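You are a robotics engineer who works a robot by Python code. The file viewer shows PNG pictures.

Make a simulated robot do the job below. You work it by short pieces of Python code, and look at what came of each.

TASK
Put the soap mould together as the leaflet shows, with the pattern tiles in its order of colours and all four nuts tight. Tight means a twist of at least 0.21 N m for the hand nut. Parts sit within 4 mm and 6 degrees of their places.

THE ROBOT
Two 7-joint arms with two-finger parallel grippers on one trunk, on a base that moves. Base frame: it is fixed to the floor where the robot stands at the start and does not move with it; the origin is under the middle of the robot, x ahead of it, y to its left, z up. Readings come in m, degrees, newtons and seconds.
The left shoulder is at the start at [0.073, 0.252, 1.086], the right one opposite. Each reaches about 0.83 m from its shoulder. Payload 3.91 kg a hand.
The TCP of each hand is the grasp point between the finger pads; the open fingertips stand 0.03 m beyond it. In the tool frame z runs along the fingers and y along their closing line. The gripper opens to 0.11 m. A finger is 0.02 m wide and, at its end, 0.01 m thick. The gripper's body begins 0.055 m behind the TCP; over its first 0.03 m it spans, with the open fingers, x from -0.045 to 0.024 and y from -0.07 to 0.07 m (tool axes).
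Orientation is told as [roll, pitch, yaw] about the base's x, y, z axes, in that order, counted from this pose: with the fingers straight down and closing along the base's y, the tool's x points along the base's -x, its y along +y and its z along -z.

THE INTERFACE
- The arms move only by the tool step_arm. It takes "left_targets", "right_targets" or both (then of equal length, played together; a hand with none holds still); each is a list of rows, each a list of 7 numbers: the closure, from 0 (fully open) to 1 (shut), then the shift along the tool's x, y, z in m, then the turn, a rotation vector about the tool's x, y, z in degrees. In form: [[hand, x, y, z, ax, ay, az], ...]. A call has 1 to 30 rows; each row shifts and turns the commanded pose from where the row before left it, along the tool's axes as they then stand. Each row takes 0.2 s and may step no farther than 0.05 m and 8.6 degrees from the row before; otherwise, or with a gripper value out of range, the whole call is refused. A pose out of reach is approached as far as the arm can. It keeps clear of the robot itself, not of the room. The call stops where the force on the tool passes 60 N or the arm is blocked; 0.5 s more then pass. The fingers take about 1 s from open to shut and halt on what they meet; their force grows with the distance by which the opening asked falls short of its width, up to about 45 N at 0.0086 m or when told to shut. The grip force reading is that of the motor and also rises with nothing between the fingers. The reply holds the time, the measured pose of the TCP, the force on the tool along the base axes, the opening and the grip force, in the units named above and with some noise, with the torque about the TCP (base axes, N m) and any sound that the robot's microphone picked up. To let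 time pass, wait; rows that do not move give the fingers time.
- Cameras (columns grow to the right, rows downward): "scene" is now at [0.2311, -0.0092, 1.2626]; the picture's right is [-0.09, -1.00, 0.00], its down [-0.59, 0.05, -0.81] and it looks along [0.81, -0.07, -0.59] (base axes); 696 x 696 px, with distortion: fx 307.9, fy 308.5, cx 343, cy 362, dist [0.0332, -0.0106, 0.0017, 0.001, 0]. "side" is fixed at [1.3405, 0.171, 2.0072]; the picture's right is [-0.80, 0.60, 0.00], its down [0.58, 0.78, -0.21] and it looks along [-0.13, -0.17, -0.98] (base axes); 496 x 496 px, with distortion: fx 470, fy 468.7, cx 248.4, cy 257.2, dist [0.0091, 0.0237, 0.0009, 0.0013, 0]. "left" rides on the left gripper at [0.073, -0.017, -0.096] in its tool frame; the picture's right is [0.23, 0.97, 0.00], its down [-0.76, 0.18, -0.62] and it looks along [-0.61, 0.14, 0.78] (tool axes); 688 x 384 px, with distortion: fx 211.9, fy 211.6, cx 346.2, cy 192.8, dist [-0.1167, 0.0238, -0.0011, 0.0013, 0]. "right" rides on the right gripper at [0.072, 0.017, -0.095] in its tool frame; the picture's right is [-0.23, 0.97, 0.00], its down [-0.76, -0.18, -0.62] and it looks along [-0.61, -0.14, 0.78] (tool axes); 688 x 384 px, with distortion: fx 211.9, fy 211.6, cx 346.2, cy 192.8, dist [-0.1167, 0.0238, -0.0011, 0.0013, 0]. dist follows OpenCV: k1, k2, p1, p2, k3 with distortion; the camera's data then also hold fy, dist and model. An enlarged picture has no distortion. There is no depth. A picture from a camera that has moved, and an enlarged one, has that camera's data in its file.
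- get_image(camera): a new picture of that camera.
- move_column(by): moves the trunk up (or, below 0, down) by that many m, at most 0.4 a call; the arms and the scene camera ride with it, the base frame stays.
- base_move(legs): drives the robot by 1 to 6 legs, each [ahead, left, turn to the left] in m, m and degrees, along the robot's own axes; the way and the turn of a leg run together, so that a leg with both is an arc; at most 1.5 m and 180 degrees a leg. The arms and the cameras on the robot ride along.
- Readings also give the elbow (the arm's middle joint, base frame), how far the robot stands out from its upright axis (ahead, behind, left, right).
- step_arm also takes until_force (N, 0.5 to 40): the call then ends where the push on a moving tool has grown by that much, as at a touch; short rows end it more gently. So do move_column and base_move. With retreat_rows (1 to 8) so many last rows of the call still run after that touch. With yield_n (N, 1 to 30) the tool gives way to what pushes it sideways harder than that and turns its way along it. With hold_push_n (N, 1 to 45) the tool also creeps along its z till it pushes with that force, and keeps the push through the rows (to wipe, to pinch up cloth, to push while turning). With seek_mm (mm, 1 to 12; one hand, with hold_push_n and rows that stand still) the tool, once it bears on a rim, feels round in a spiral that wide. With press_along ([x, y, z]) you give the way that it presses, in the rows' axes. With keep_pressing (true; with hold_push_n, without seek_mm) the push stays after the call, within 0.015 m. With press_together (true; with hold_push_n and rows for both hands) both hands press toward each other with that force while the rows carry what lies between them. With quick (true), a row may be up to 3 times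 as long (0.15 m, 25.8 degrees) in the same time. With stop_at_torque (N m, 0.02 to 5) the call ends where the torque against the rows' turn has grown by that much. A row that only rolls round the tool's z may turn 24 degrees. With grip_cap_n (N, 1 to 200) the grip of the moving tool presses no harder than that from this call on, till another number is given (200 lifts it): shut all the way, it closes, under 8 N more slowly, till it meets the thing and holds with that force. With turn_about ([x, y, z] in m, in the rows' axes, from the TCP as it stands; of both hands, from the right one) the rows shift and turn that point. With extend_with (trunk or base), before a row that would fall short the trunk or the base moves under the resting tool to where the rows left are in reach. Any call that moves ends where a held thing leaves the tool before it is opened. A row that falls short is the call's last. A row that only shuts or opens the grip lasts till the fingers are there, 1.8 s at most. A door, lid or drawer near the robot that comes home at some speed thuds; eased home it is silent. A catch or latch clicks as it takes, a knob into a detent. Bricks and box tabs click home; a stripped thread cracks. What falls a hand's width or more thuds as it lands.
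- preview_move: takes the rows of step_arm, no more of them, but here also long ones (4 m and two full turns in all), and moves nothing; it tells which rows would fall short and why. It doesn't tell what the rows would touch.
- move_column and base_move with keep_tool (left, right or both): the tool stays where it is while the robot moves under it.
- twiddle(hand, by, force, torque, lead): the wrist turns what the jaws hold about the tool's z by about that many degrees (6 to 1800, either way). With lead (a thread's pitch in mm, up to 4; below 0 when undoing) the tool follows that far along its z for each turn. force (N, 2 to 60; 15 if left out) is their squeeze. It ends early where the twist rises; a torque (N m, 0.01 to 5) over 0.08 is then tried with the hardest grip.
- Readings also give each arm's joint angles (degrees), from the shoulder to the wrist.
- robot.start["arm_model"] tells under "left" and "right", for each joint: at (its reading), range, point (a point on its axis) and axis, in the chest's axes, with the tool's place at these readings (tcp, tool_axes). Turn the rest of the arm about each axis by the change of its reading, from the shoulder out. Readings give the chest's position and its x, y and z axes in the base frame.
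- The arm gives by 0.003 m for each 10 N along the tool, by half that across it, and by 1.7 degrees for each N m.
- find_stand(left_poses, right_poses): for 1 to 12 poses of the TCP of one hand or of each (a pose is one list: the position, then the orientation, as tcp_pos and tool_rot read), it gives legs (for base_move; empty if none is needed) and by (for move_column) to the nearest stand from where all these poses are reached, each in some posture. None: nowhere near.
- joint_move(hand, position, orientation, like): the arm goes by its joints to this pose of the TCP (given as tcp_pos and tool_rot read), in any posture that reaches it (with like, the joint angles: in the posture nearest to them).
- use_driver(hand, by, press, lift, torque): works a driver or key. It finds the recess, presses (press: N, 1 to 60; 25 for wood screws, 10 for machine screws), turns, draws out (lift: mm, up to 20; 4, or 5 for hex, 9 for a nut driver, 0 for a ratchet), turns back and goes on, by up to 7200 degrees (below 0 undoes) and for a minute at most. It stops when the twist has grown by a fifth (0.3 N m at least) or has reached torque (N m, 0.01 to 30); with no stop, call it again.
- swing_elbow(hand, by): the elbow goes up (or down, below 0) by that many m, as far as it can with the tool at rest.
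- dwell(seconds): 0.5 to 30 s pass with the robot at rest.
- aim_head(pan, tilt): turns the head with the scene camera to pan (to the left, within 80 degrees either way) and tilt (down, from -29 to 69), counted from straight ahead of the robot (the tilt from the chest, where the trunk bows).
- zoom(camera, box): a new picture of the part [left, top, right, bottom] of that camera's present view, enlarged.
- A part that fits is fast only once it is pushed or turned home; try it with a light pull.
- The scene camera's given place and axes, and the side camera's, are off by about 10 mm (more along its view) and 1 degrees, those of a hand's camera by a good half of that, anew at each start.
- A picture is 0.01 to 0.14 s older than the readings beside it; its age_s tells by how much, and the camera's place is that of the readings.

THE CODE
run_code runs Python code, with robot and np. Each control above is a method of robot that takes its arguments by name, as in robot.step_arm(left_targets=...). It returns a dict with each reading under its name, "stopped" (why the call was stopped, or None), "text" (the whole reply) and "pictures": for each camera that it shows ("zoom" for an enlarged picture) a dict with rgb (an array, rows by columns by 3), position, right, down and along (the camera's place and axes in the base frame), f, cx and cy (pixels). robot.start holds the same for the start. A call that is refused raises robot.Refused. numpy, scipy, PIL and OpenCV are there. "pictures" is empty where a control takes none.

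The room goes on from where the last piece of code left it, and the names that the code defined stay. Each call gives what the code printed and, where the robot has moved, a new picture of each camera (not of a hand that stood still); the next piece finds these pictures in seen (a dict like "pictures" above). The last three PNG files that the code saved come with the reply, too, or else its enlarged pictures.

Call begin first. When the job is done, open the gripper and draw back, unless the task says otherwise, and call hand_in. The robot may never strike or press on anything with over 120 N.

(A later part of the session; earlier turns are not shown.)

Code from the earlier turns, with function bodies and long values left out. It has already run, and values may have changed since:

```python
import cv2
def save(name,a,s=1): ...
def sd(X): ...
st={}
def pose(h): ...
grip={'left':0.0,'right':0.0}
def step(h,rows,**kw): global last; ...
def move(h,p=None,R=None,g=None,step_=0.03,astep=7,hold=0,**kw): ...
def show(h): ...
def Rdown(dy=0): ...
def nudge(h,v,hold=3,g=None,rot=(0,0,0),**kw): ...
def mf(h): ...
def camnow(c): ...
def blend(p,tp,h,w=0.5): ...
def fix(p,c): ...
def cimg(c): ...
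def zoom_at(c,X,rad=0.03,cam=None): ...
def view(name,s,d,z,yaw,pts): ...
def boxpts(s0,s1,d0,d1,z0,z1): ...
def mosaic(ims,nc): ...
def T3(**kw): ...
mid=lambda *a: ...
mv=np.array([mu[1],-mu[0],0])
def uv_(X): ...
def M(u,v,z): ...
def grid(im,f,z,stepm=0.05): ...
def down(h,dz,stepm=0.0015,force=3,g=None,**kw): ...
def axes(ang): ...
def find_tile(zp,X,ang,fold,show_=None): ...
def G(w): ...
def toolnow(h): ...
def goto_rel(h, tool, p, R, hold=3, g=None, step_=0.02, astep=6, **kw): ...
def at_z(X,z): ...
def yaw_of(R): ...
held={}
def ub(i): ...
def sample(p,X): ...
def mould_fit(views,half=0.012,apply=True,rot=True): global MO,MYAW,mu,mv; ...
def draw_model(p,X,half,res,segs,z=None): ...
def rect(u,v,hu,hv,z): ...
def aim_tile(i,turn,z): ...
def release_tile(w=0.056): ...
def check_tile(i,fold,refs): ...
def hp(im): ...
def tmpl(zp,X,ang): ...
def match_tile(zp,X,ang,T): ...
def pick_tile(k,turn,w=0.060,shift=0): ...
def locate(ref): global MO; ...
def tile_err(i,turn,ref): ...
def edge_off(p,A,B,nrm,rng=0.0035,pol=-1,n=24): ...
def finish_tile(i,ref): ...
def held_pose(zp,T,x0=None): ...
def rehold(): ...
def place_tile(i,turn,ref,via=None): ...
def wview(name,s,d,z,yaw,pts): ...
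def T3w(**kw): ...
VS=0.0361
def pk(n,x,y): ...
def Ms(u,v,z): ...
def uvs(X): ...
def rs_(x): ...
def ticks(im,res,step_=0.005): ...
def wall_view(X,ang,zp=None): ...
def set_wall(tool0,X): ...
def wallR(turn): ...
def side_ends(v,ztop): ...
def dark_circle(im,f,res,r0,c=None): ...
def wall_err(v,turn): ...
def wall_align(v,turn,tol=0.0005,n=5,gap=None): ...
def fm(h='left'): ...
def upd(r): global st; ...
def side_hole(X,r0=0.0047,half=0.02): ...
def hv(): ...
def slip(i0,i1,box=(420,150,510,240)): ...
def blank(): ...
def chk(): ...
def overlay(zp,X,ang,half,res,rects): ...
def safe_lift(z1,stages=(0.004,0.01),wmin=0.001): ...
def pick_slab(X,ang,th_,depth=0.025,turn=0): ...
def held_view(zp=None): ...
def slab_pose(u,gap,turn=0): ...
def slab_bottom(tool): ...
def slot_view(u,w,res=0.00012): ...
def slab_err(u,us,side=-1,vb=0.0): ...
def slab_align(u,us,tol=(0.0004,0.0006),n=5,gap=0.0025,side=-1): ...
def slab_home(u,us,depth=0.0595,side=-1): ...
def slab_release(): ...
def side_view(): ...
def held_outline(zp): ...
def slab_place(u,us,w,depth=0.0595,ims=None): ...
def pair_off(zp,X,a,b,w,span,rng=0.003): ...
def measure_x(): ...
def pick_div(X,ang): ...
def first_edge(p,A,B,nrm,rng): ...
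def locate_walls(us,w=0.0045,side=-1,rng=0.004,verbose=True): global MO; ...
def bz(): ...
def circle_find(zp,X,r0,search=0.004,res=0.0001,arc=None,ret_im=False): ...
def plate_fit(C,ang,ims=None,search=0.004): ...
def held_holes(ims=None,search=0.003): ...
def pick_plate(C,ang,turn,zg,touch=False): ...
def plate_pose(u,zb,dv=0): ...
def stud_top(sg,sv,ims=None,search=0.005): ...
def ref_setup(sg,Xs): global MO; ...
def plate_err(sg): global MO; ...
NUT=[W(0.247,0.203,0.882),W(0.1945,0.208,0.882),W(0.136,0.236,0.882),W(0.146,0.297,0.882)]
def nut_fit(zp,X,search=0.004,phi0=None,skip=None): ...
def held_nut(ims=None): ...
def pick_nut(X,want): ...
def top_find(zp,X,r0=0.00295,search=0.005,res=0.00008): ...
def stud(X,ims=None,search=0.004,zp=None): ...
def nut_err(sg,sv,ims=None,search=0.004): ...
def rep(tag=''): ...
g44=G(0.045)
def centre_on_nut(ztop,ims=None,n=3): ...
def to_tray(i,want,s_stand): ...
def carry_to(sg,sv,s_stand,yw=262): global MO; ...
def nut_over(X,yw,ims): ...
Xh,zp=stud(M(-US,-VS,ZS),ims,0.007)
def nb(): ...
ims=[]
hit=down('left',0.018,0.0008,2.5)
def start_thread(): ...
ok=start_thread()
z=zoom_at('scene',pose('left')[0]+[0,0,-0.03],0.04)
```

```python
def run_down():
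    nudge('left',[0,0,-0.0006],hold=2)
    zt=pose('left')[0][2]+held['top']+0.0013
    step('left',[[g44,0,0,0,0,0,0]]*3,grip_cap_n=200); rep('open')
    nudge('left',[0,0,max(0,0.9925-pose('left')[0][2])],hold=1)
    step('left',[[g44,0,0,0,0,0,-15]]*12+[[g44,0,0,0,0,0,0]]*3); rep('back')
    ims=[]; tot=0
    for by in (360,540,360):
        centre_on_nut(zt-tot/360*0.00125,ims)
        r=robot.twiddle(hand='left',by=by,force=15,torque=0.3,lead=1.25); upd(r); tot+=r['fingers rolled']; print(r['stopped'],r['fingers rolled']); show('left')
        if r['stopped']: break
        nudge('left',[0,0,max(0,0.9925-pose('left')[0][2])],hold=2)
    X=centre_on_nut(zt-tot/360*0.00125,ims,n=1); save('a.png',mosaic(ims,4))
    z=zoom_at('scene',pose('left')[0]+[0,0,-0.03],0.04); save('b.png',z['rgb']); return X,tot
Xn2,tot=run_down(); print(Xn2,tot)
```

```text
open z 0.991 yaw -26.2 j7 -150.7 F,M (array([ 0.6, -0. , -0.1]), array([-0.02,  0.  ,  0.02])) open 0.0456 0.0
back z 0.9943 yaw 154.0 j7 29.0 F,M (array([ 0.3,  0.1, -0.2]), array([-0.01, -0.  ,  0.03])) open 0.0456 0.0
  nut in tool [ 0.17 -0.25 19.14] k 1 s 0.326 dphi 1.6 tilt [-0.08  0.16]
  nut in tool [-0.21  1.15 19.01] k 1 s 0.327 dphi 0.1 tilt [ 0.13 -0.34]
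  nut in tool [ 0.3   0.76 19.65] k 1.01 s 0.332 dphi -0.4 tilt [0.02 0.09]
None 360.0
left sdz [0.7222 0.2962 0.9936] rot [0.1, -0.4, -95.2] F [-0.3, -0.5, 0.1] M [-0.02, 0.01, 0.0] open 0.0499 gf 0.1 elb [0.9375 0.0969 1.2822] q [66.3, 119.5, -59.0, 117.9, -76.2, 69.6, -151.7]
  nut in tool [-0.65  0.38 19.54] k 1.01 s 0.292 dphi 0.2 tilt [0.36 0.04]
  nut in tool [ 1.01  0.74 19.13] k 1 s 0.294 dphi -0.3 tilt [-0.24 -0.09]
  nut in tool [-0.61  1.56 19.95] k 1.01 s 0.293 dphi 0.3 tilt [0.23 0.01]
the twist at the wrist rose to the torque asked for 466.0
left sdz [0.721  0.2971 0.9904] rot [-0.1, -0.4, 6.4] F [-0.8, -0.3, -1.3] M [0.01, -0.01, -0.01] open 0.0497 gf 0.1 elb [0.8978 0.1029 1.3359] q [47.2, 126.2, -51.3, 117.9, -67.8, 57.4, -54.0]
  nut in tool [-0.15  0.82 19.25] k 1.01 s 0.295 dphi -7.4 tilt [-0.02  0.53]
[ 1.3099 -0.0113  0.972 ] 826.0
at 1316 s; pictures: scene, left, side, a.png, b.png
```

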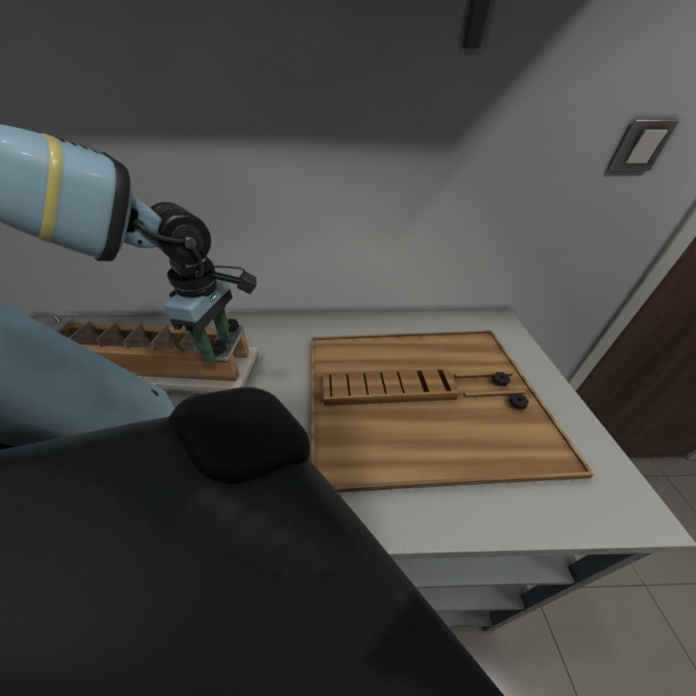

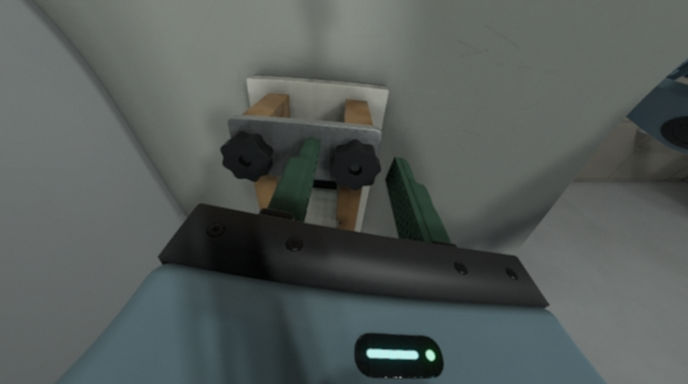

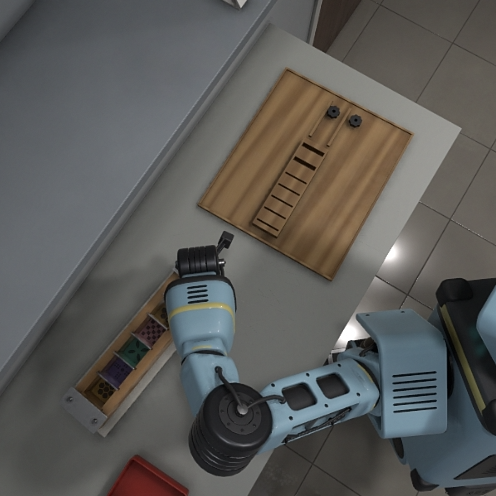

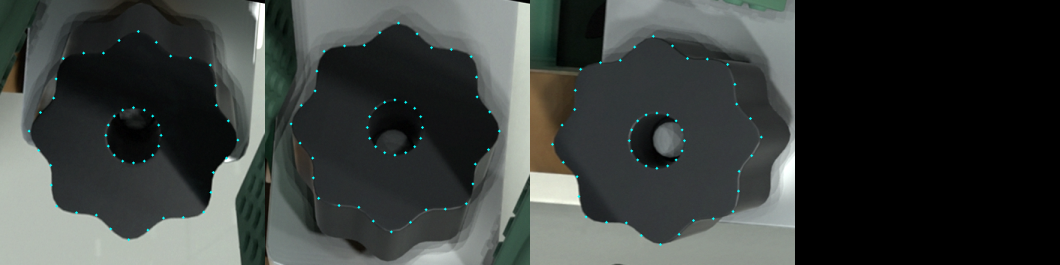

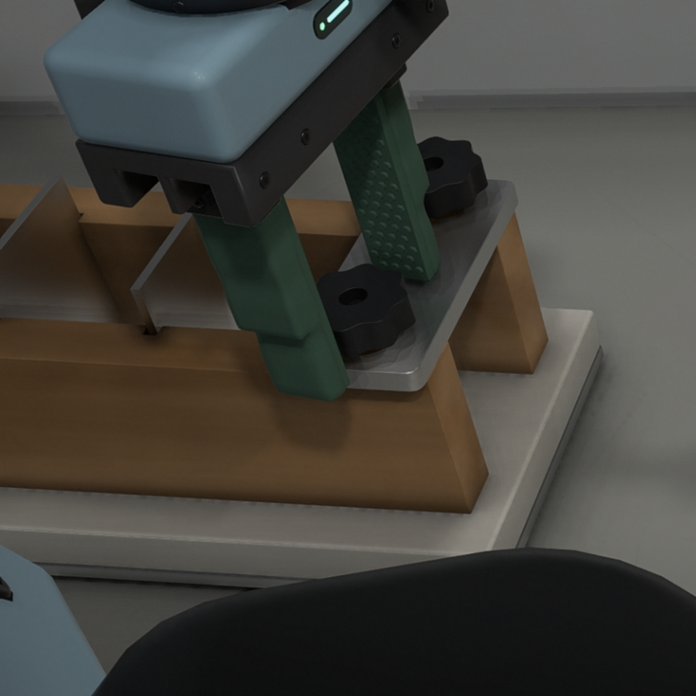

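```python
nudge('left',[0,0,0.025],hold=1)
r=robot.swing_elbow(hand='left',by=-0.12); upd(r); show('left')
ZNT=0.972
def mz(n=4):
    v=[]
    for i in range(n):
        step('left',[[grip['left'],0,0,0,0,0,0]]); v.append(st['left_moment'][2])
    return float(np.mean(v))
def nut_phi(X):
    zp=zoom_at('left',X,0.026); X,phi,k,s,im=nut_fit(zp,X,0.003); return X,phi
def check_nut(X,goal=0.29,yw0=90):
    h='left'; step(h,[[g44,0,0,0,0,0,0]]*2)
    move(h,at_z(pose(h)[0],1.018),step_=0.01); move(h,at_z(X,1.018),Rdown(yw0),step_=0.015,hold=3)
    X,phi=nut_phi(X); yw=yw0+((phi+22.5-yw0)+22.5)%45-22.5; R=Rdown(yw)
    move(h,at_z(X,1.004),R,step_=0.01,hold=3); centre_on_nut(ZNT,n=2)
    down(h,pose(h)[0][2]-0.9915,0.002,3); assert not st['stopped']; X=centre_on_nut(ZNT); X,phi0=nut_phi(X)
    step(h,[[g44,0,0,0,0,0,0.7]]); m0=mz()
    step(h,[[1,0,0,0,0,0,0]]*3,grip_cap_n=25); step(h,[[1,0,0,0,0,0,0]]*2); m=mz()-m0; print('  gripped: twist',round(m,3),fm(),st['left_opening'])
    tot=0
    while m<goal and tot<25:
        a=float(np.clip((goal-m)*5,0.3,1.0)); step(h,[[1,0,0,0,0,0,a],[1,0,0,0,0,0,0],[1,0,0,0,0,0,0]]); tot+=a; m=mz(3)-m0
        print('  turned',round(tot,1),'yaw',round(yaw_of(pose(h)[1]),1),'twist',round(m,3),fm()[0],st['left_opening'])
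    step(h,[[g44,0,0,0,0,0,0]]*3,grip_cap_n=200); X,phi1=nut_phi(X); print('  nut angle before/after',phi0,phi1,'at',uv_(X).round(4))
    return m
check_nut(Xn2); blank()
```

```text
left sdz [0.7214 0.2977 1.0167] rot [-0.1, -0.4, 6.4] F [-0.8, 0.1, 0.1] M [0.03, 0.0, 0.0] open 0.0457 gf 0.0 elb [0.9543 0.0969 1.231 ] q [88.0, 114.9, -66.6, 117.5, -81.2, 85.4, -47.9]
  nut in tool [-1.    0.78 33.85] k 1 s 0.284 dphi 0.0 tilt [ 0.03 -0.04]
  nut in tool [ 1.4   0.   31.55] k 0.99 s 0.281 dphi -0.6 tilt [ 0.05 -0.05]
  nut in tool [ 0.73  1.08 20.7 ] k 1 s 0.286 dphi -0.5 tilt [0.04 0.  ]
  nut in tool [-0.48  0.57 20.76] k 1 s 0.286 dphi 0.3 tilt [-0.06  0.33]
  nut in tool [-0.25  0.59 20.75] k 1 s 0.286 dphi -0.2 tilt [ 0.14 -0.12]
  gripped: twist 0.0 (array([ 0. ,  0.1, -0.1]), array([0.  , 0.  , 0.01])) 0.0319
  turned 1.0 yaw 68.5 twist 0.149 [-0.5  0.   0.3] 0.0319
  turned 1.7 yaw 67.7 twist 0.173 [-0.2 -0.4 -0.4] 0.0319
  turned 2.3 yaw 67.4 twist 0.113 [-2.4 -0.1 -0.1] 0.0319
  turned 3.2 yaw 66.4 twist 0.136 [-2.6  0.3 -0.2] 0.0321
  turned 3.9 yaw 65.7 twist 0.169 [-2.6  0.  -0.2] 0.0321
  turned 4.6 yaw 65.2 twist 0.149 [ 0.1 -0.4 -0.3] 0.0321
  turned 5.3 yaw 64.3 twist 0.149 [-0.3  2.8 -0.6] 0.0321
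  turned 6.0 yaw 63.5 twist 0.149 [-2.   3.6  0.5] 0.0321
  turned 6.7 yaw 63.0 twist 0.139 [-2.2  3.6 -0.1] 0.0321
  turned 7.4 yaw 62.2 twist 0.142 [-2.1  2.8 -0.4] 0.0321
  turned 8.2 yaw 61.3 twist 0.143 [-0.2  2.7  0.4] 0.0321
  turned 8.9 yaw 60.5 twist 0.122 [-2.   3.2 -0.1] 0.0321
  turned 9.7 yaw 59.7 twist 0.133 [-3.   0.8 -0.8] 0.0321
  turned 10.5 yaw 58.9 twist 0.156 [-0.6  2.3  0.1] 0.0321
  turned 11.2 yaw 58.4 twist 0.193 [0.3 0.  0.1] 0.0321
  turned 11.7 yaw 57.8 twist 0.149 [ 0.2 -0.2 -0.4] 0.0321
  turned 12.4 yaw 57.1 twist 0.126 [-0.3 -0.4  0.3] 0.0322
  turned 13.2 yaw 56.3 twist 0.143 [-0.5 -1.  -3. ] 0.0322
  turned 13.9 yaw 55.5 twist 0.169 [-0.3 -1.7 -3.9] 0.0322
  turned 14.5 yaw 55.2 twist 0.116 [-2.4  1.5 -3.6] 0.0322
  turned 15.4 yaw 54.2 twist 0.143 [ 0.2 -0.2  0.3] 0.0322
  turned 16.2 yaw 53.3 twist 0.166 [ 0.  -1.4 -0.2] 0.0322
  turned 16.8 yaw 52.8 twist 0.153 [-0.3 -0.6 -0.4] 0.0322
  turned 17.5 yaw 52.1 twist 0.163 [-0.4 -0.2 -0.2] 0.0322
  turned 18.1 yaw 51.6 twist 0.143 [ 0.2 -1.1 -0.2] 0.0322
  turned 18.8 yaw 50.8 twist 0.136 [-0.  -0.8  0.1] 0.0322
  turned 19.6 yaw 50.0 twist 0.159 [ 0.3 -0.4 -0.6] 0.0322
  turned 20.3 yaw 49.2 twist 0.139 [ 0.4 -1.   0.1] 0.0322
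  turned 21.0 yaw 48.4 twist 0.156 [-0.1 -0.2 -0.6] 0.0317
  turned 21.7 yaw 48.0 twist 0.136 [-0.1 -1.5 -2.5] 0.0317
  turned 22.5 yaw 47.2 twist 0.133 [-0.1 -1.1  0.1] 0.0317
  turned 23.2 yaw 46.5 twist 0.176 [-0.3 -0.5 -0.7] 0.0317
  turned 23.8 yaw 45.6 twist 0.159 [-0.1  2.7 -2.2] 0.0317
  turned 24.5 yaw 45.2 twist 0.149 [-0.4  2.9  0.1] 0.0317
  turned 25.2 yaw 44.5 twist 0.156 [1.8 2.8 0.3] 0.0317
  nut angle before/after 2.5000000000000004 28.5 at [-0.1872 -0.0386  0.972 ]
at 1390 s; pictures: scene, left, side, z.png
```

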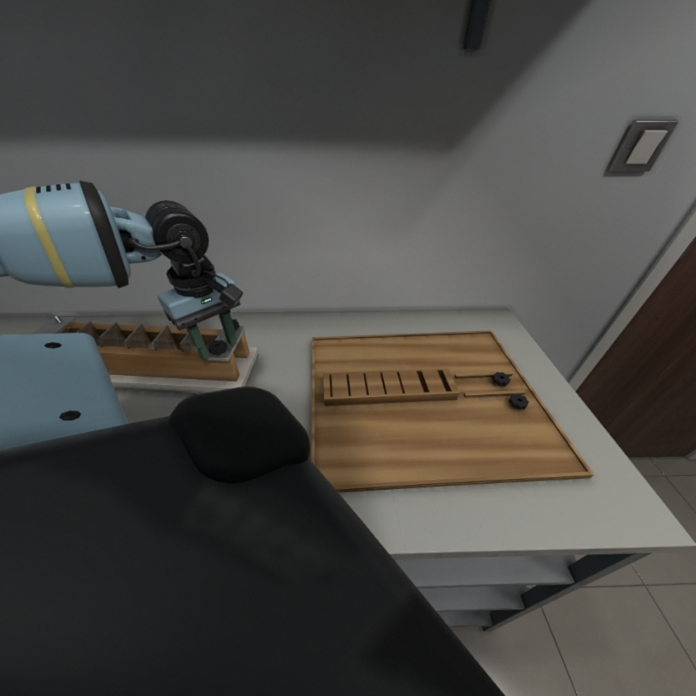

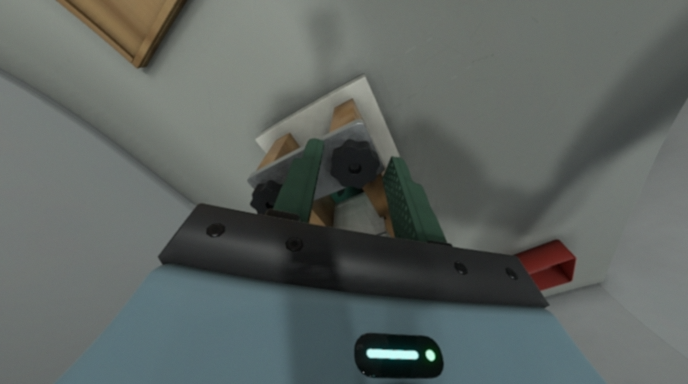

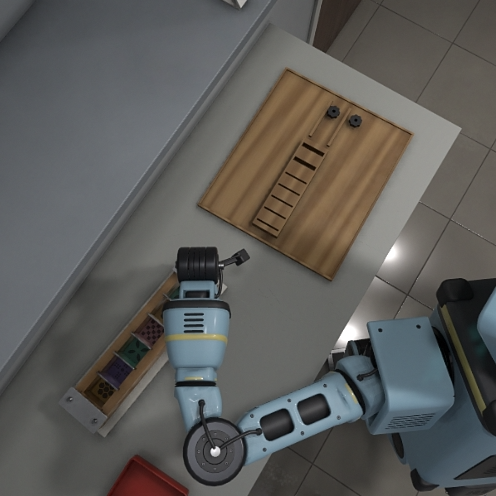

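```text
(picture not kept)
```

```python
X=centre_on_nut(ZNT); X,phi0=nut_phi(X); y0=yaw_of(toolnow('left')[1]); m0=mz(6); print('m0',m0,'phi',phi0,'yaw',y0)
step('left',[[1,0,0,0,0,0,0]]*3,grip_cap_n=200); step('left',[[1,0,0,0,0,0,0]]*2); print('gripped',round(mz(4)-m0,3),st['left_opening'],st['left_grasp_force'],fm())
step('left',[[1,0,0,0,0,0,1.0]]*2); t0=st['clock']; out=[(0,st['left_moment'][2])]
for i in range(14):
    step('left',[[1,0,0,0,0,0,0]]); out.append((round(st['clock']-t0,1),st['left_moment'][2]))
print(out); X,phi1=nut_phi(X); print('phi',phi1,'yaw',yaw_of(toolnow('left')[1]),st['left_opening'])
z=zoom_at('left',pose('left')[0]+[0,0,-0.02],0.03); save('c.png',z['rgb'])
```

```text
nut in tool [-0.73  0.75 21.72] k 1.01 s 0.283 dphi 7.6 tilt [-0.01 -0.03]
  nut in tool [ 1.12  0.06 20.56] k 1 s 0.283 dphi -0.8 tilt [ 0.01 -0.04]
  nut in tool [ 0.    0.98 20.28] k 1 s 0.286 dphi 0.6 tilt [-0.01 -0.04]
m0 -0.001666666666666666 phi 28.999999999999996 yaw 50.92935994995878
gripped 0.002 0.0315 45.3 (array([ 0.3, -0.1, -0.4]), array([-0.  , -0.03, -0.01]))
[(0, 0.37), (0.2, 0.3), (0.5, 0.2), (0.8, 0.18), (1.1, 0.14), (1.4, 0.12), (1.7, 0.17), (2.0, 0.12), (2.3, 0.13), (2.6, 0.1), (2.9, 0.08), (3.2, 0.11), (3.5, 0.09), (3.8, 0.1), (4.1, 0.11)]
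phi 26.5 yaw 48.90165794021303 0.0315
at 1401 s; pictures: scene, left, side, c.png
```

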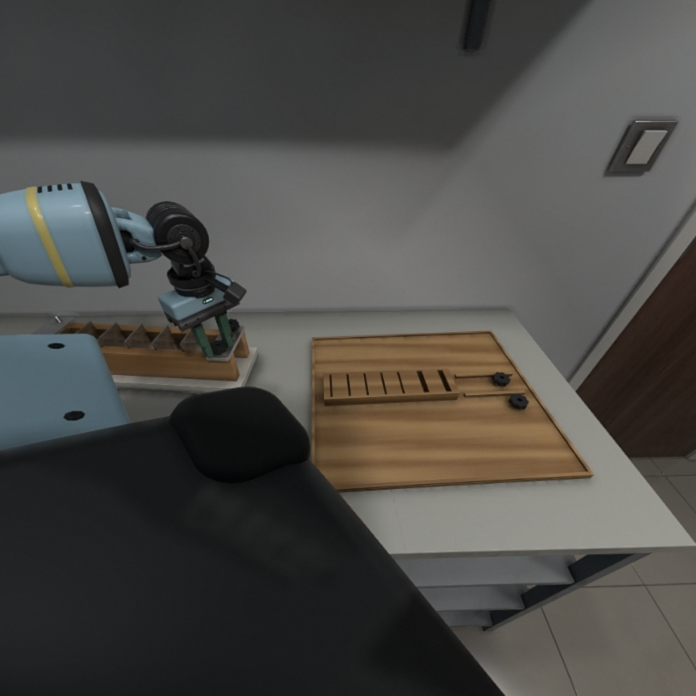

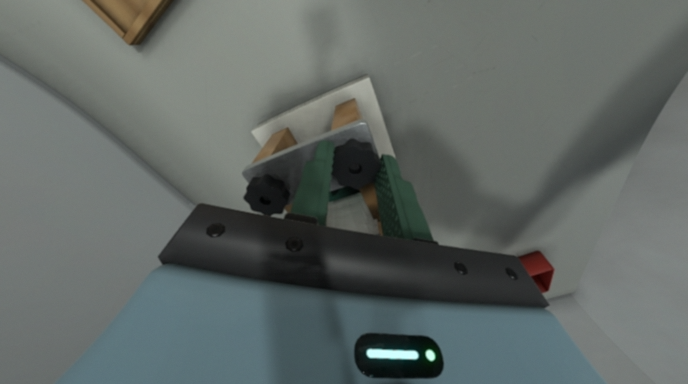

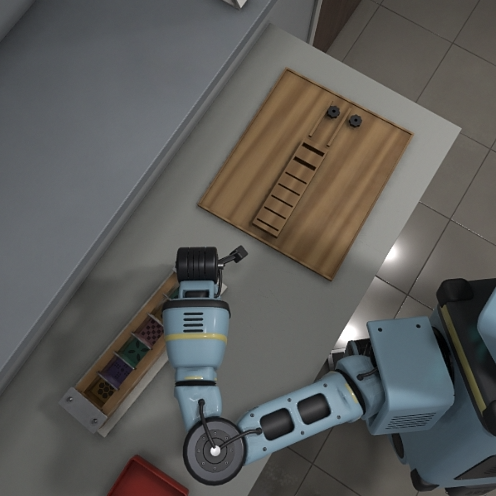

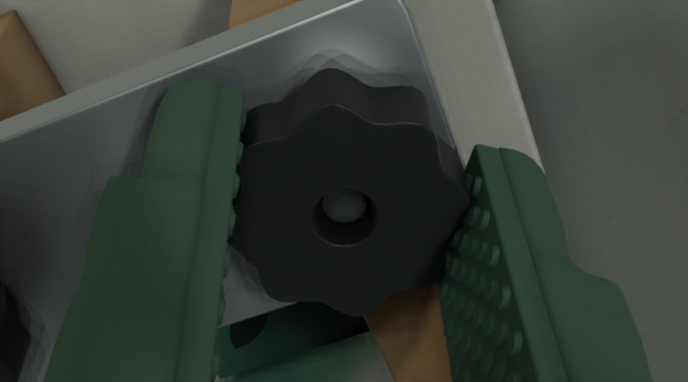

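```python
for i in range(4):
    r=robot.dwell(seconds=4); upd(r); print(round(st['clock'],1),round(mz(8),3),fm(),st['left_joint angles'][6],nut_phi(X)[1])
blank()
```

```text
1405.4 0.12 (array([ 0.2, -2.9,  0. ]), array([-0.04, -0.06,  0.11])) -75.9 26.5
1411.8 0.117 (array([-0.1, -2.6,  0.1]), array([ 0.  , -0.04,  0.15])) -75.9 26.5
1418.2 0.109 (array([-0.5, -2.8,  0.2]), array([ 0.05, -0.07,  0.1 ])) -75.9 26.5
1424.6 0.12 (array([-0.1, -2.6, -0.3]), array([ 0.03, -0.04,  0.11])) -75.9 26.5
at 1427 s; pictures: scene, side, z.png
```

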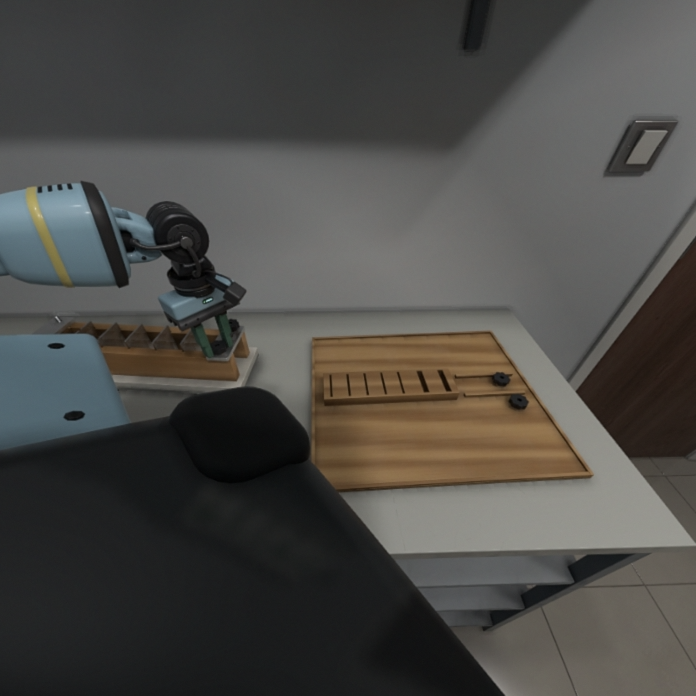

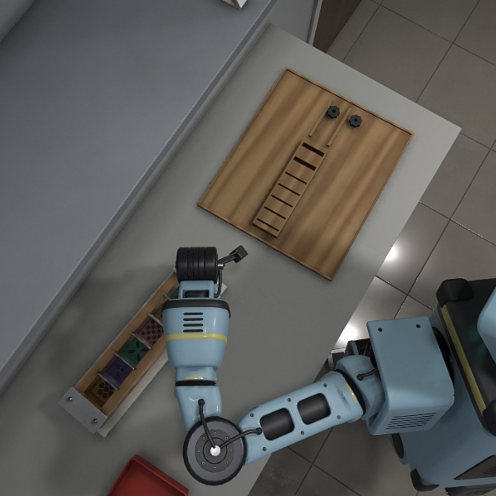

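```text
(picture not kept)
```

```python
def kick(a,n=8,rows=1):
    t0=st['clock']; step('left',[[1,0,0,0,0,0,a/rows]]*rows); t1=st['clock']; out=[(round(t1-t0,2),st['left_moment'][2],st['left_joint angles'][6])]
    for i in range(n):
        step('left',[[1,0,0,0,0,0,0]]); out.append((round(st['clock']-t0,1),st['left_moment'][2],st['left_joint angles'][6]))
    print(out); print('  phi',nut_phi(X)[1],'yaw',round(yaw_of(toolnow('left')[1]),1),st['left_opening'],fm()[0],'rest',round(mz(6),3))
kick(4,10); blank()
```

```text
[(0.5, 0.42, -79.0), (0.8, 0.33, -79.3), (1.1, 0.21, -79.5), (1.4, 0.2, -79.6), (1.7, 0.17, -79.6), (2.0, 0.15, -79.7), (2.3, 0.12, -79.7), (2.6, 0.12, -79.7), (2.9, 0.15, -79.7), (3.2, 0.11, -79.7), (3.5, 0.14, -79.7)]
  phi 22.000000000000004 yaw 45.1 0.0315 [-0.2 -2.8 -0.3] rest 0.11
at 1432 s; pictures: scene, left, side, z.png
```

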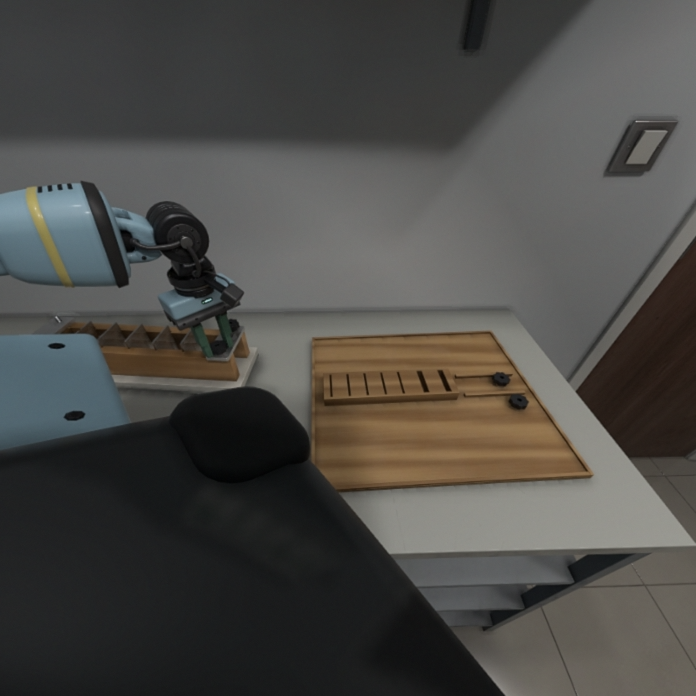

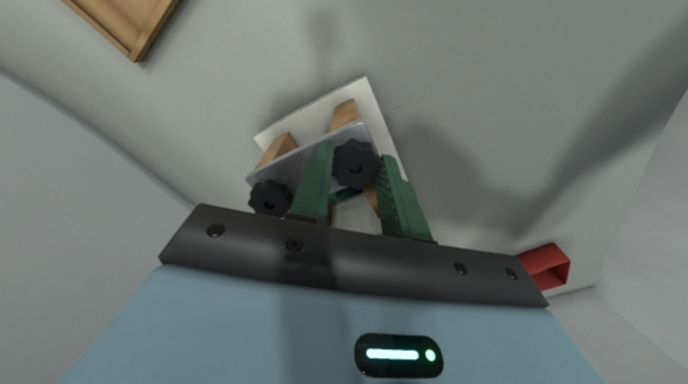

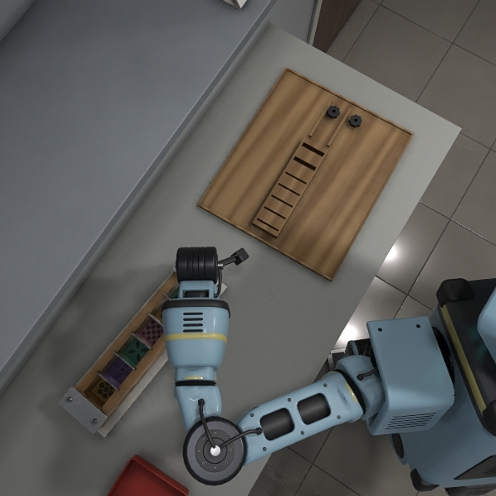

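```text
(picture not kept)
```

```python
def check_nut(Xn,yw0=90):
    global X
    h='left'; step(h,[[g44,0,0,0,0,0,0]]*3,grip_cap_n=200)
    if pose(h)[0][2]<1.016: move(h,at_z(pose(h)[0],1.018),step_=0.01)
    move(h,at_z(Xn,1.018),Rdown(yw0),step_=0.015,hold=3)
    zp=zoom_at('left',Xn,0.03); X,phi,k,s,im=nut_fit(zp,Xn,0.005); yw=yw0+((phi+22.5-yw0)+22.5)%45-22.5; R=Rdown(yw); print('  nut',uv_(X).round(4),phi,round(s,3)); assert s>0.24
    move(h,at_z(X,1.004),R,step_=0.01,hold=3); centre_on_nut(ZNT,n=2)
    down(h,pose(h)[0][2]-0.9915,0.002,3); assert not st['stopped']; X=centre_on_nut(ZNT); X,phi0=nut_phi(X)
    step(h,[[1,0,0,0,0,0,0]]*3); step(h,[[1,0,0,0,0,0,0]]*2); print('  gripped',round(mz(3),3),fm(),st['left_opening'],'phi',phi0)
    kick(2.5,4)
step('left',[[g44,0,0,0,0,0,0]]*3); print(nut_phi(X))
check_nut(Xn2+2*VS*mv); blank()
```

```text
(array([ 1.3104, -0.0126,  0.972 ]), np.float64(22.500000000000004))
  nut [-0.1874  0.034   0.972 ] 10.000000000000002 0.289
  nut in tool [ 1.93 -0.87 31.56] k 1 s 0.292 dphi 0.8 tilt [-0.13  0.  ]
  nut in tool [ 0.78  0.42 31.67] k 1 s 0.29 dphi -0.2 tilt [0.28 0.29]
  nut in tool [-0.02  0.94 20.1 ] k 1.01 s 0.28 dphi 0.3 tilt [0.34 0.24]
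  gripped -0.007 (array([-0.1, -2.8, -0.1]), array([-0.05, -0.  ,  0.  ])) 0.0315 phi 10.5
[(0.5, 0.3, -55.1), (0.8, 0.21, -55.4), (1.1, 0.18, -55.5), (1.4, 0.14, -55.6), (1.7, 0.07, -55.6)]
  phi 9.5 yaw 76.1 0.0315 [-0.1 -0.4  0.1] rest 0.093
at 1447 s; pictures: scene, left, side, z.png
```

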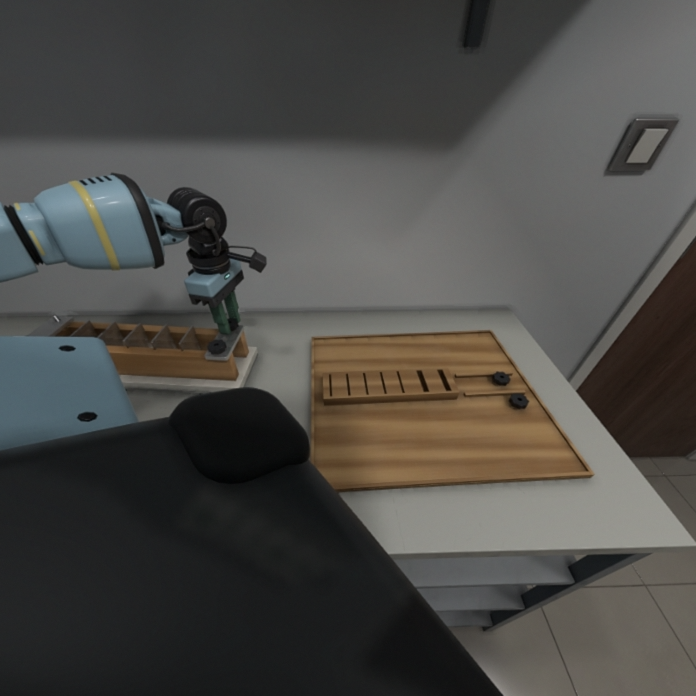

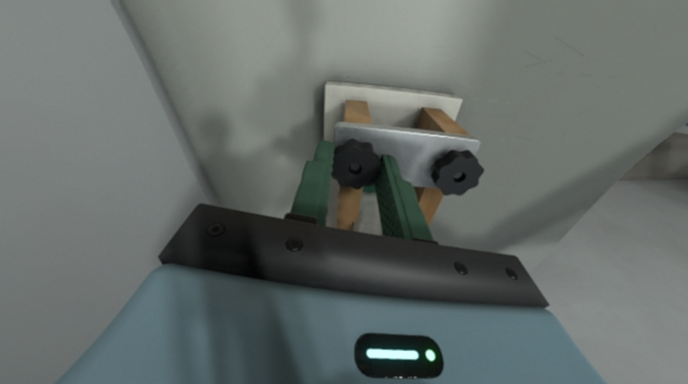

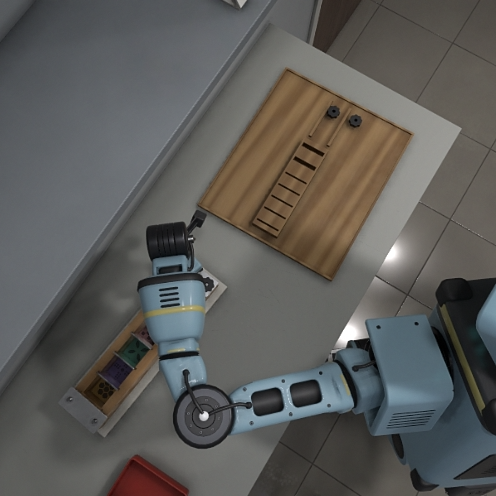

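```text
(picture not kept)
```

```python
for i in range(4):
    kick(4,1)
blank()
```

```text
[(0.6, 0.32, -59.1), (0.8, 0.27, -59.2)]
  phi 5.500000000000001 yaw 72.5 0.0315 [ 0.  -0.4 -0.5] rest 0.128
[(0.5, 0.26, -63.0), (0.8, 0.23, -63.2)]
  phi 2.0000000000000004 yaw 68.5 0.0315 [-0.1 -0.4 -0.2] rest 0.15
[(0.7, 0.2, -67.3), (1.4, 0.13, -67.6)]
  phi 0.5 yaw 64.2 0.0312 [-0.2 -0.7 -0.1] rest 0.095
[(0.6, 0.3, -71.3), (0.8, 0.26, -71.4)]
  phi -0.5 yaw 60.5 0.0308 [-0.6 -1.2 -3. ] rest 0.122
at 1458 s; pictures: scene, left, side, z.png
```

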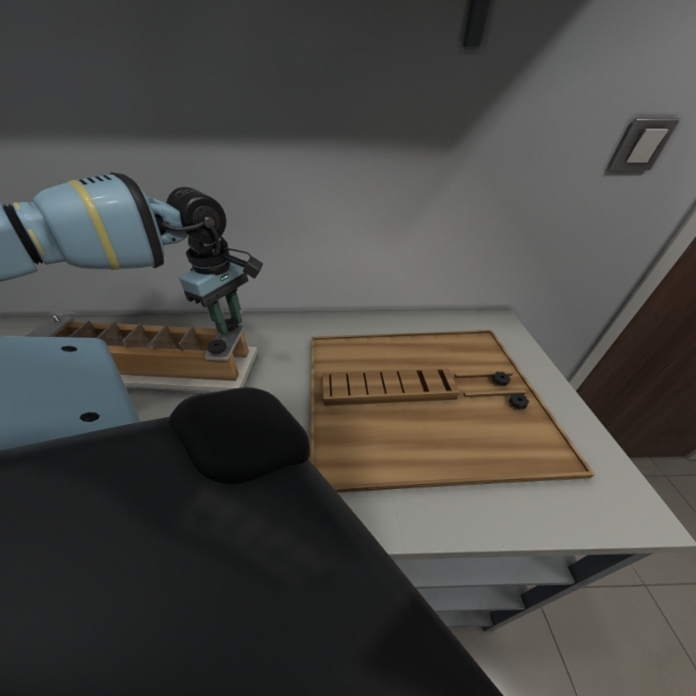

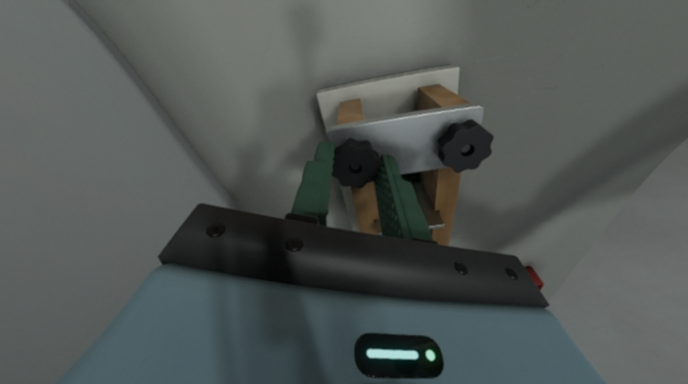

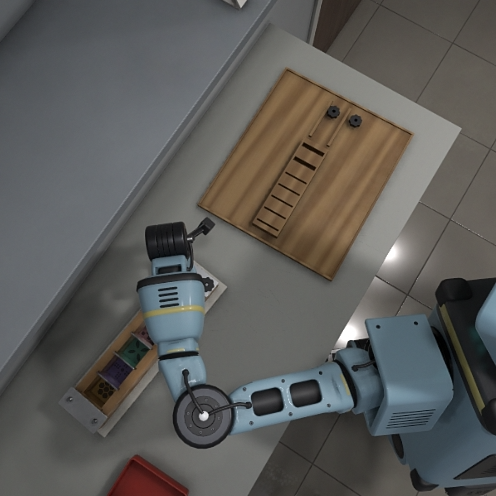

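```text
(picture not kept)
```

```python
step('left',[[g44,0,0,0,0,0,0]]*3); X=centre_on_nut(ZNT); X,phi0=nut_phi(X); print(phi0,yaw_of(toolnow('left')[1]),pose('left')[0][2])
step('left',[[1,0,0,0,0,0,0]]*3); step('left',[[1,0,0,0,0,0,0]]*2); print('  gripped',round(mz(3),3),fm(),st['left_opening'])
kick(4,3); kick(4,3)
ims=[]; centre_on_nut(ZNT,ims,n=1); save('a.png',mosaic(ims,1))
```

```text
nut in tool [ 0.25 -0.08 20.33] k 1.01 s 0.294 dphi 6.8 tilt [0.09 0.12]
  nut in tool [-0.52  0.14 20.58] k 1.01 s 0.292 dphi -0.7 tilt [0.14 0.12]
  nut in tool [ 0.71  1.96 20.15] k 1.01 s 0.282 dphi -0.2 tilt [0.14 0.09]
-1.5000000000000002 66.22627716657004 0.9927
  gripped -0.01 (array([ 1.1, -2.9, -0.1]), array([0.08, 0.03, 0.  ])) 0.0311
[(0.6, 0.14, -69.4), (0.9, 0.2, -69.4), (1.2, 0.14, -69.5), (1.6, 0.21, -69.7)]
  phi 43.50000000000001 yaw 62.3 0.0311 [-0.2 -3.5  0.1] rest 0.118
[(0.6, 0.28, -73.3), (0.8, 0.22, -73.5), (1.1, 0.2, -73.6), (1.4, 0.16, -73.7)]
  phi 41.0 yaw 58.3 0.0312 [ 0.1 -1.9 -0.6] rest 0.113
  nut in tool [ 0.08  0.9  20.69] k 1 s 0.28 dphi 4.3 tilt [-0.05 -0.  ]
at 1471 s; pictures: scene, side, a.png
```

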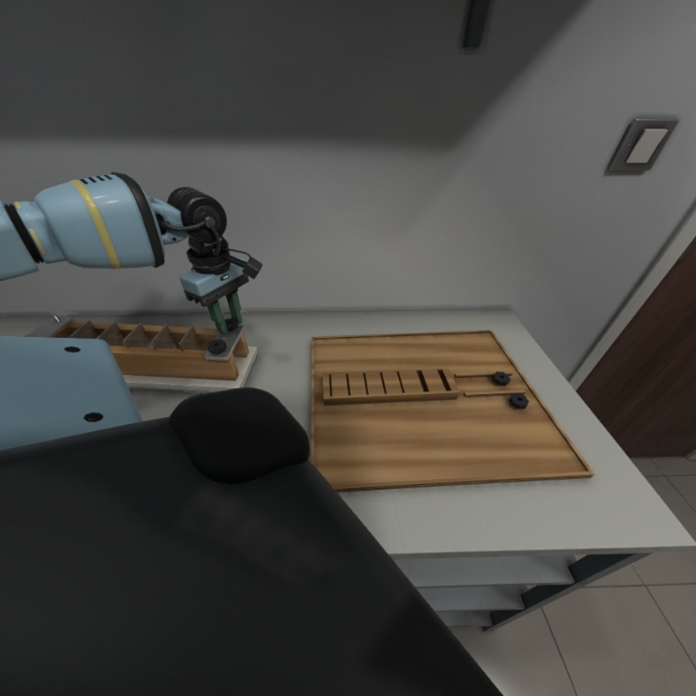

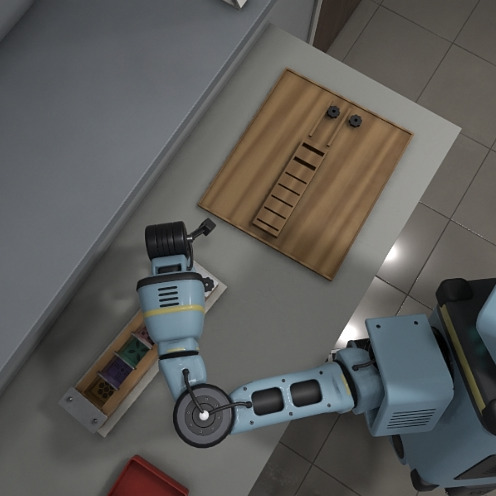

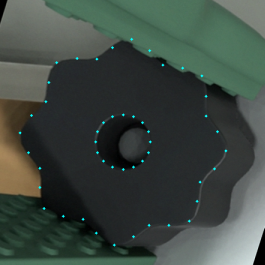

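```python
step('left',[[G(0.06),0,0,0,0,0,0]]*3)
move('left',at_z(pose('left')[0],1.05),step_=0.015,hold=1); show('left')
X,R=to_tray(2,0,0.43)
move('left',at_z(X,1.04),R,g=G(0.07),step_=0.03,hold=1); move('left',at_z(X,0.95),R,step_=0.015,hold=3); show('left')
ims=[]
for i in (2,3):
    zp=zoom_at('left',NUT[i],0.03); Xq,phi,k,s,im=nut_fit(zp,NUT[i],0.006); ims.append(im); print(sd(Xq),phi,k,s); NUT[i]=Xq
save('a.png',mosaic(ims,2))
```

```text
left sdz [0.7146 0.3702 1.0513] rot [0.1, 0.1, -12.4] F [0.6, 0.6, -1.1] M [0.01, 0.02, 0.0] open 0.0598 gf 0.0 elb [0.9216 0.1452 1.2005] q [90.1, 103.5, -59.9, 99.1, -83.6, 96.4, -73.6]
stand [  0.4282  -0.3137 -50.6405] None t 1.8
every row is in reach
left sdz [0.1373 0.2373 0.9492] rot [0.0, -0.2, -70.4] F [0.0, -1.2, -0.6] M [0.01, 0.0, 0.0] open 0.0702 gf 0.0 elb [0.445  0.2258 1.119 ] q [101.4, 37.4, -75.9, 81.9, -100.6, 95.2, -86.4]
[0.1361 0.235  0.882 ] 28.5 1.01 0.3460328669555144
[0.1468 0.2978 0.882 ] 17.0 1.01 0.34218248375595967
at 1481 s; pictures: scene, right, left, side, a.png
```

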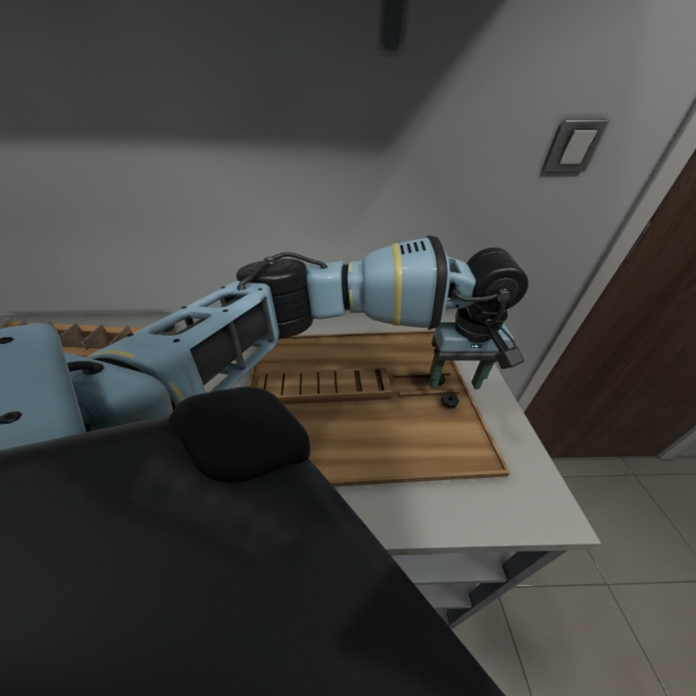

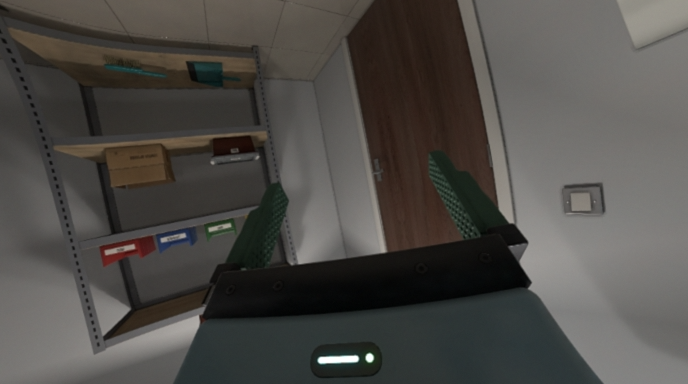

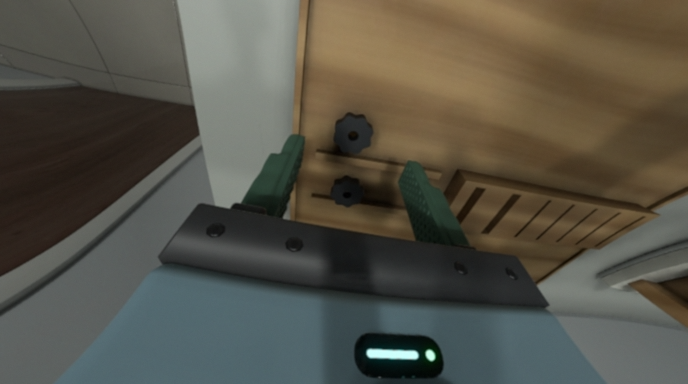

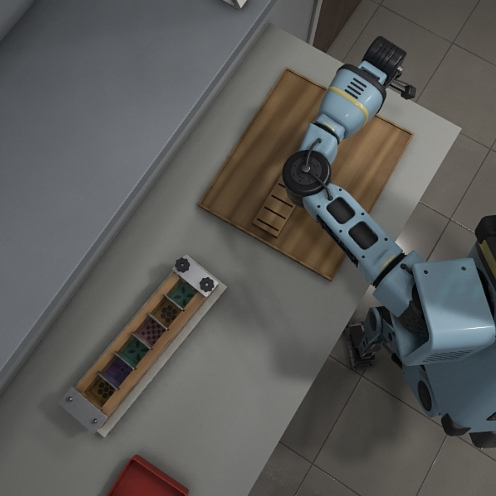

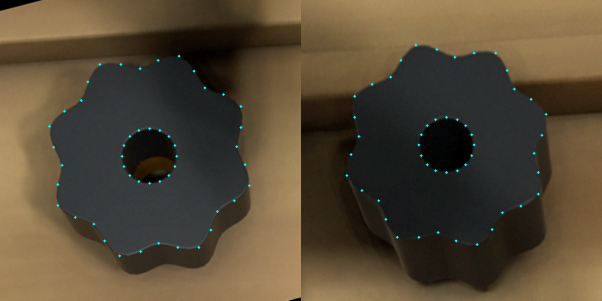

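```python
move('left',at_z(NUT[2],0.94),R,step_=0.01,hold=3)
ok=pick_nut(NUT[2],0); print(ok); show('left')
```

```text
nut [0.1367 0.2362 0.882 ] 28.5 1.01 0.338 yaw 6.0
  off [-0.84  0.36 -0.  ] 0.336
  off [ 0.73  1.4  -0.  ] 0.343
  off [ 0.51 -0.98 -0.  ] 0.341
  x off 0.11 0.9015 0.331
grip 0.0315 26.2 [0.16 0.27 0.01]
{'top': np.float64(-0.018685207105916257), 'tilt': np.float64(-0.09018679497969245), 'x': 0.0005025135272335584, 'y': 0.0005, 'h': 0.014000000000000012}
nut in hand [ 0.37  1.09 18.69] k 1.01 0.322
 lift 0.9048 [ 0.09 -0.46  0.15] 0.0315
 lift 0.9156 [ 0.26  0.05 -0.1 ] 0.0315
nut in hand [ 0.44  1.1  18.69] k 1.01 0.326
True
left sdz [0.1364 0.2375 0.9236] rot [0.0, -0.1, -64.8] F [-0.4, -0.5, -0.6] M [-0.01, -0.01, -0.02] open 0.0315 gf 26.1 elb [0.4437 0.2258 1.104 ] q [98.9, 37.1, -76.3, 81.4, -102.3, 92.9, -81.1]
at 1493 s; pictures: scene, left, side, a.png
```

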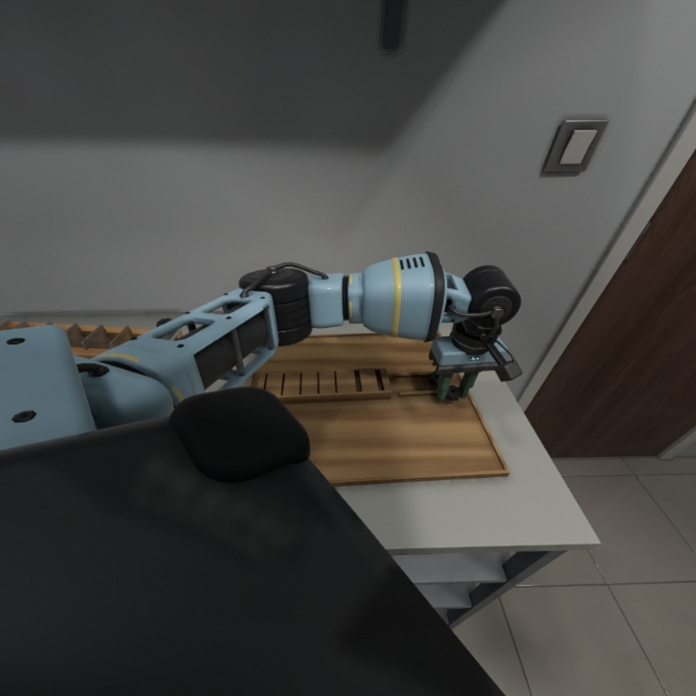

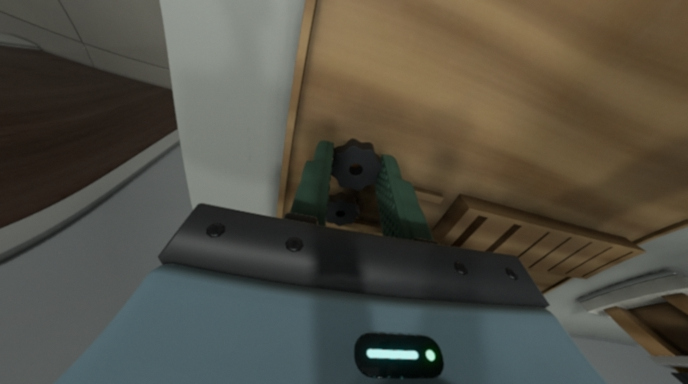

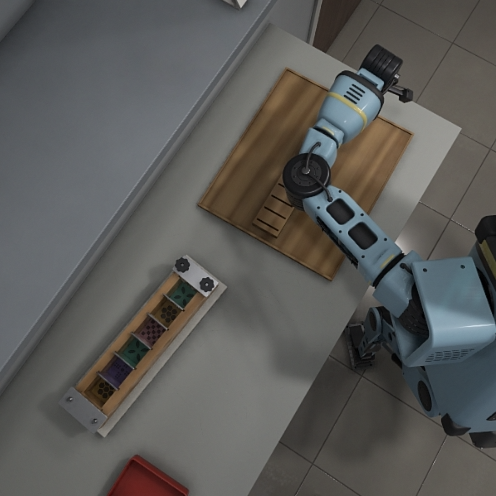

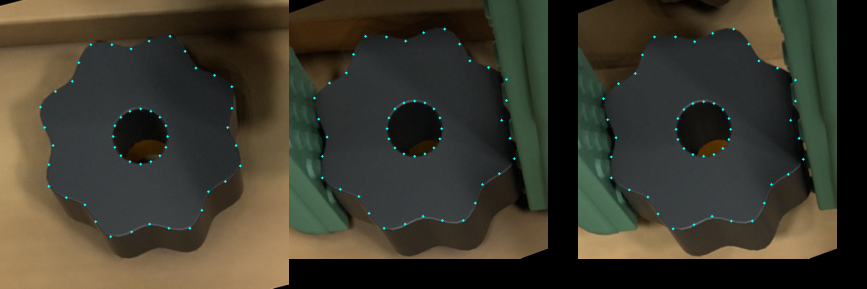

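```python
Xh=carry_to(1,1,0.755,yw=275)
```

```text
stand [  0.7602  -0.3138 -50.8405] None t 2.5
left sdz [1.0638 0.4007 1.0323] rot [0.1, -0.3, -155.6] F [0.1, 0.4, 0.1] M [0.0, 0.0, -0.02] open 0.0315 gf 25.7 elb [1.1473 0.1048 1.1877] q [106.4, 111.1, -77.2, 81.3, -88.2, 96.3, 116.3]
stud [186.96  36.82 968.5 ] moved [-0.29  0.72] 2.9 0.398
nut in hand [ 0.34  1.09 18.69] k 1.01 0.321
at 1509 s; pictures: scene, right, left, side, a.png
```

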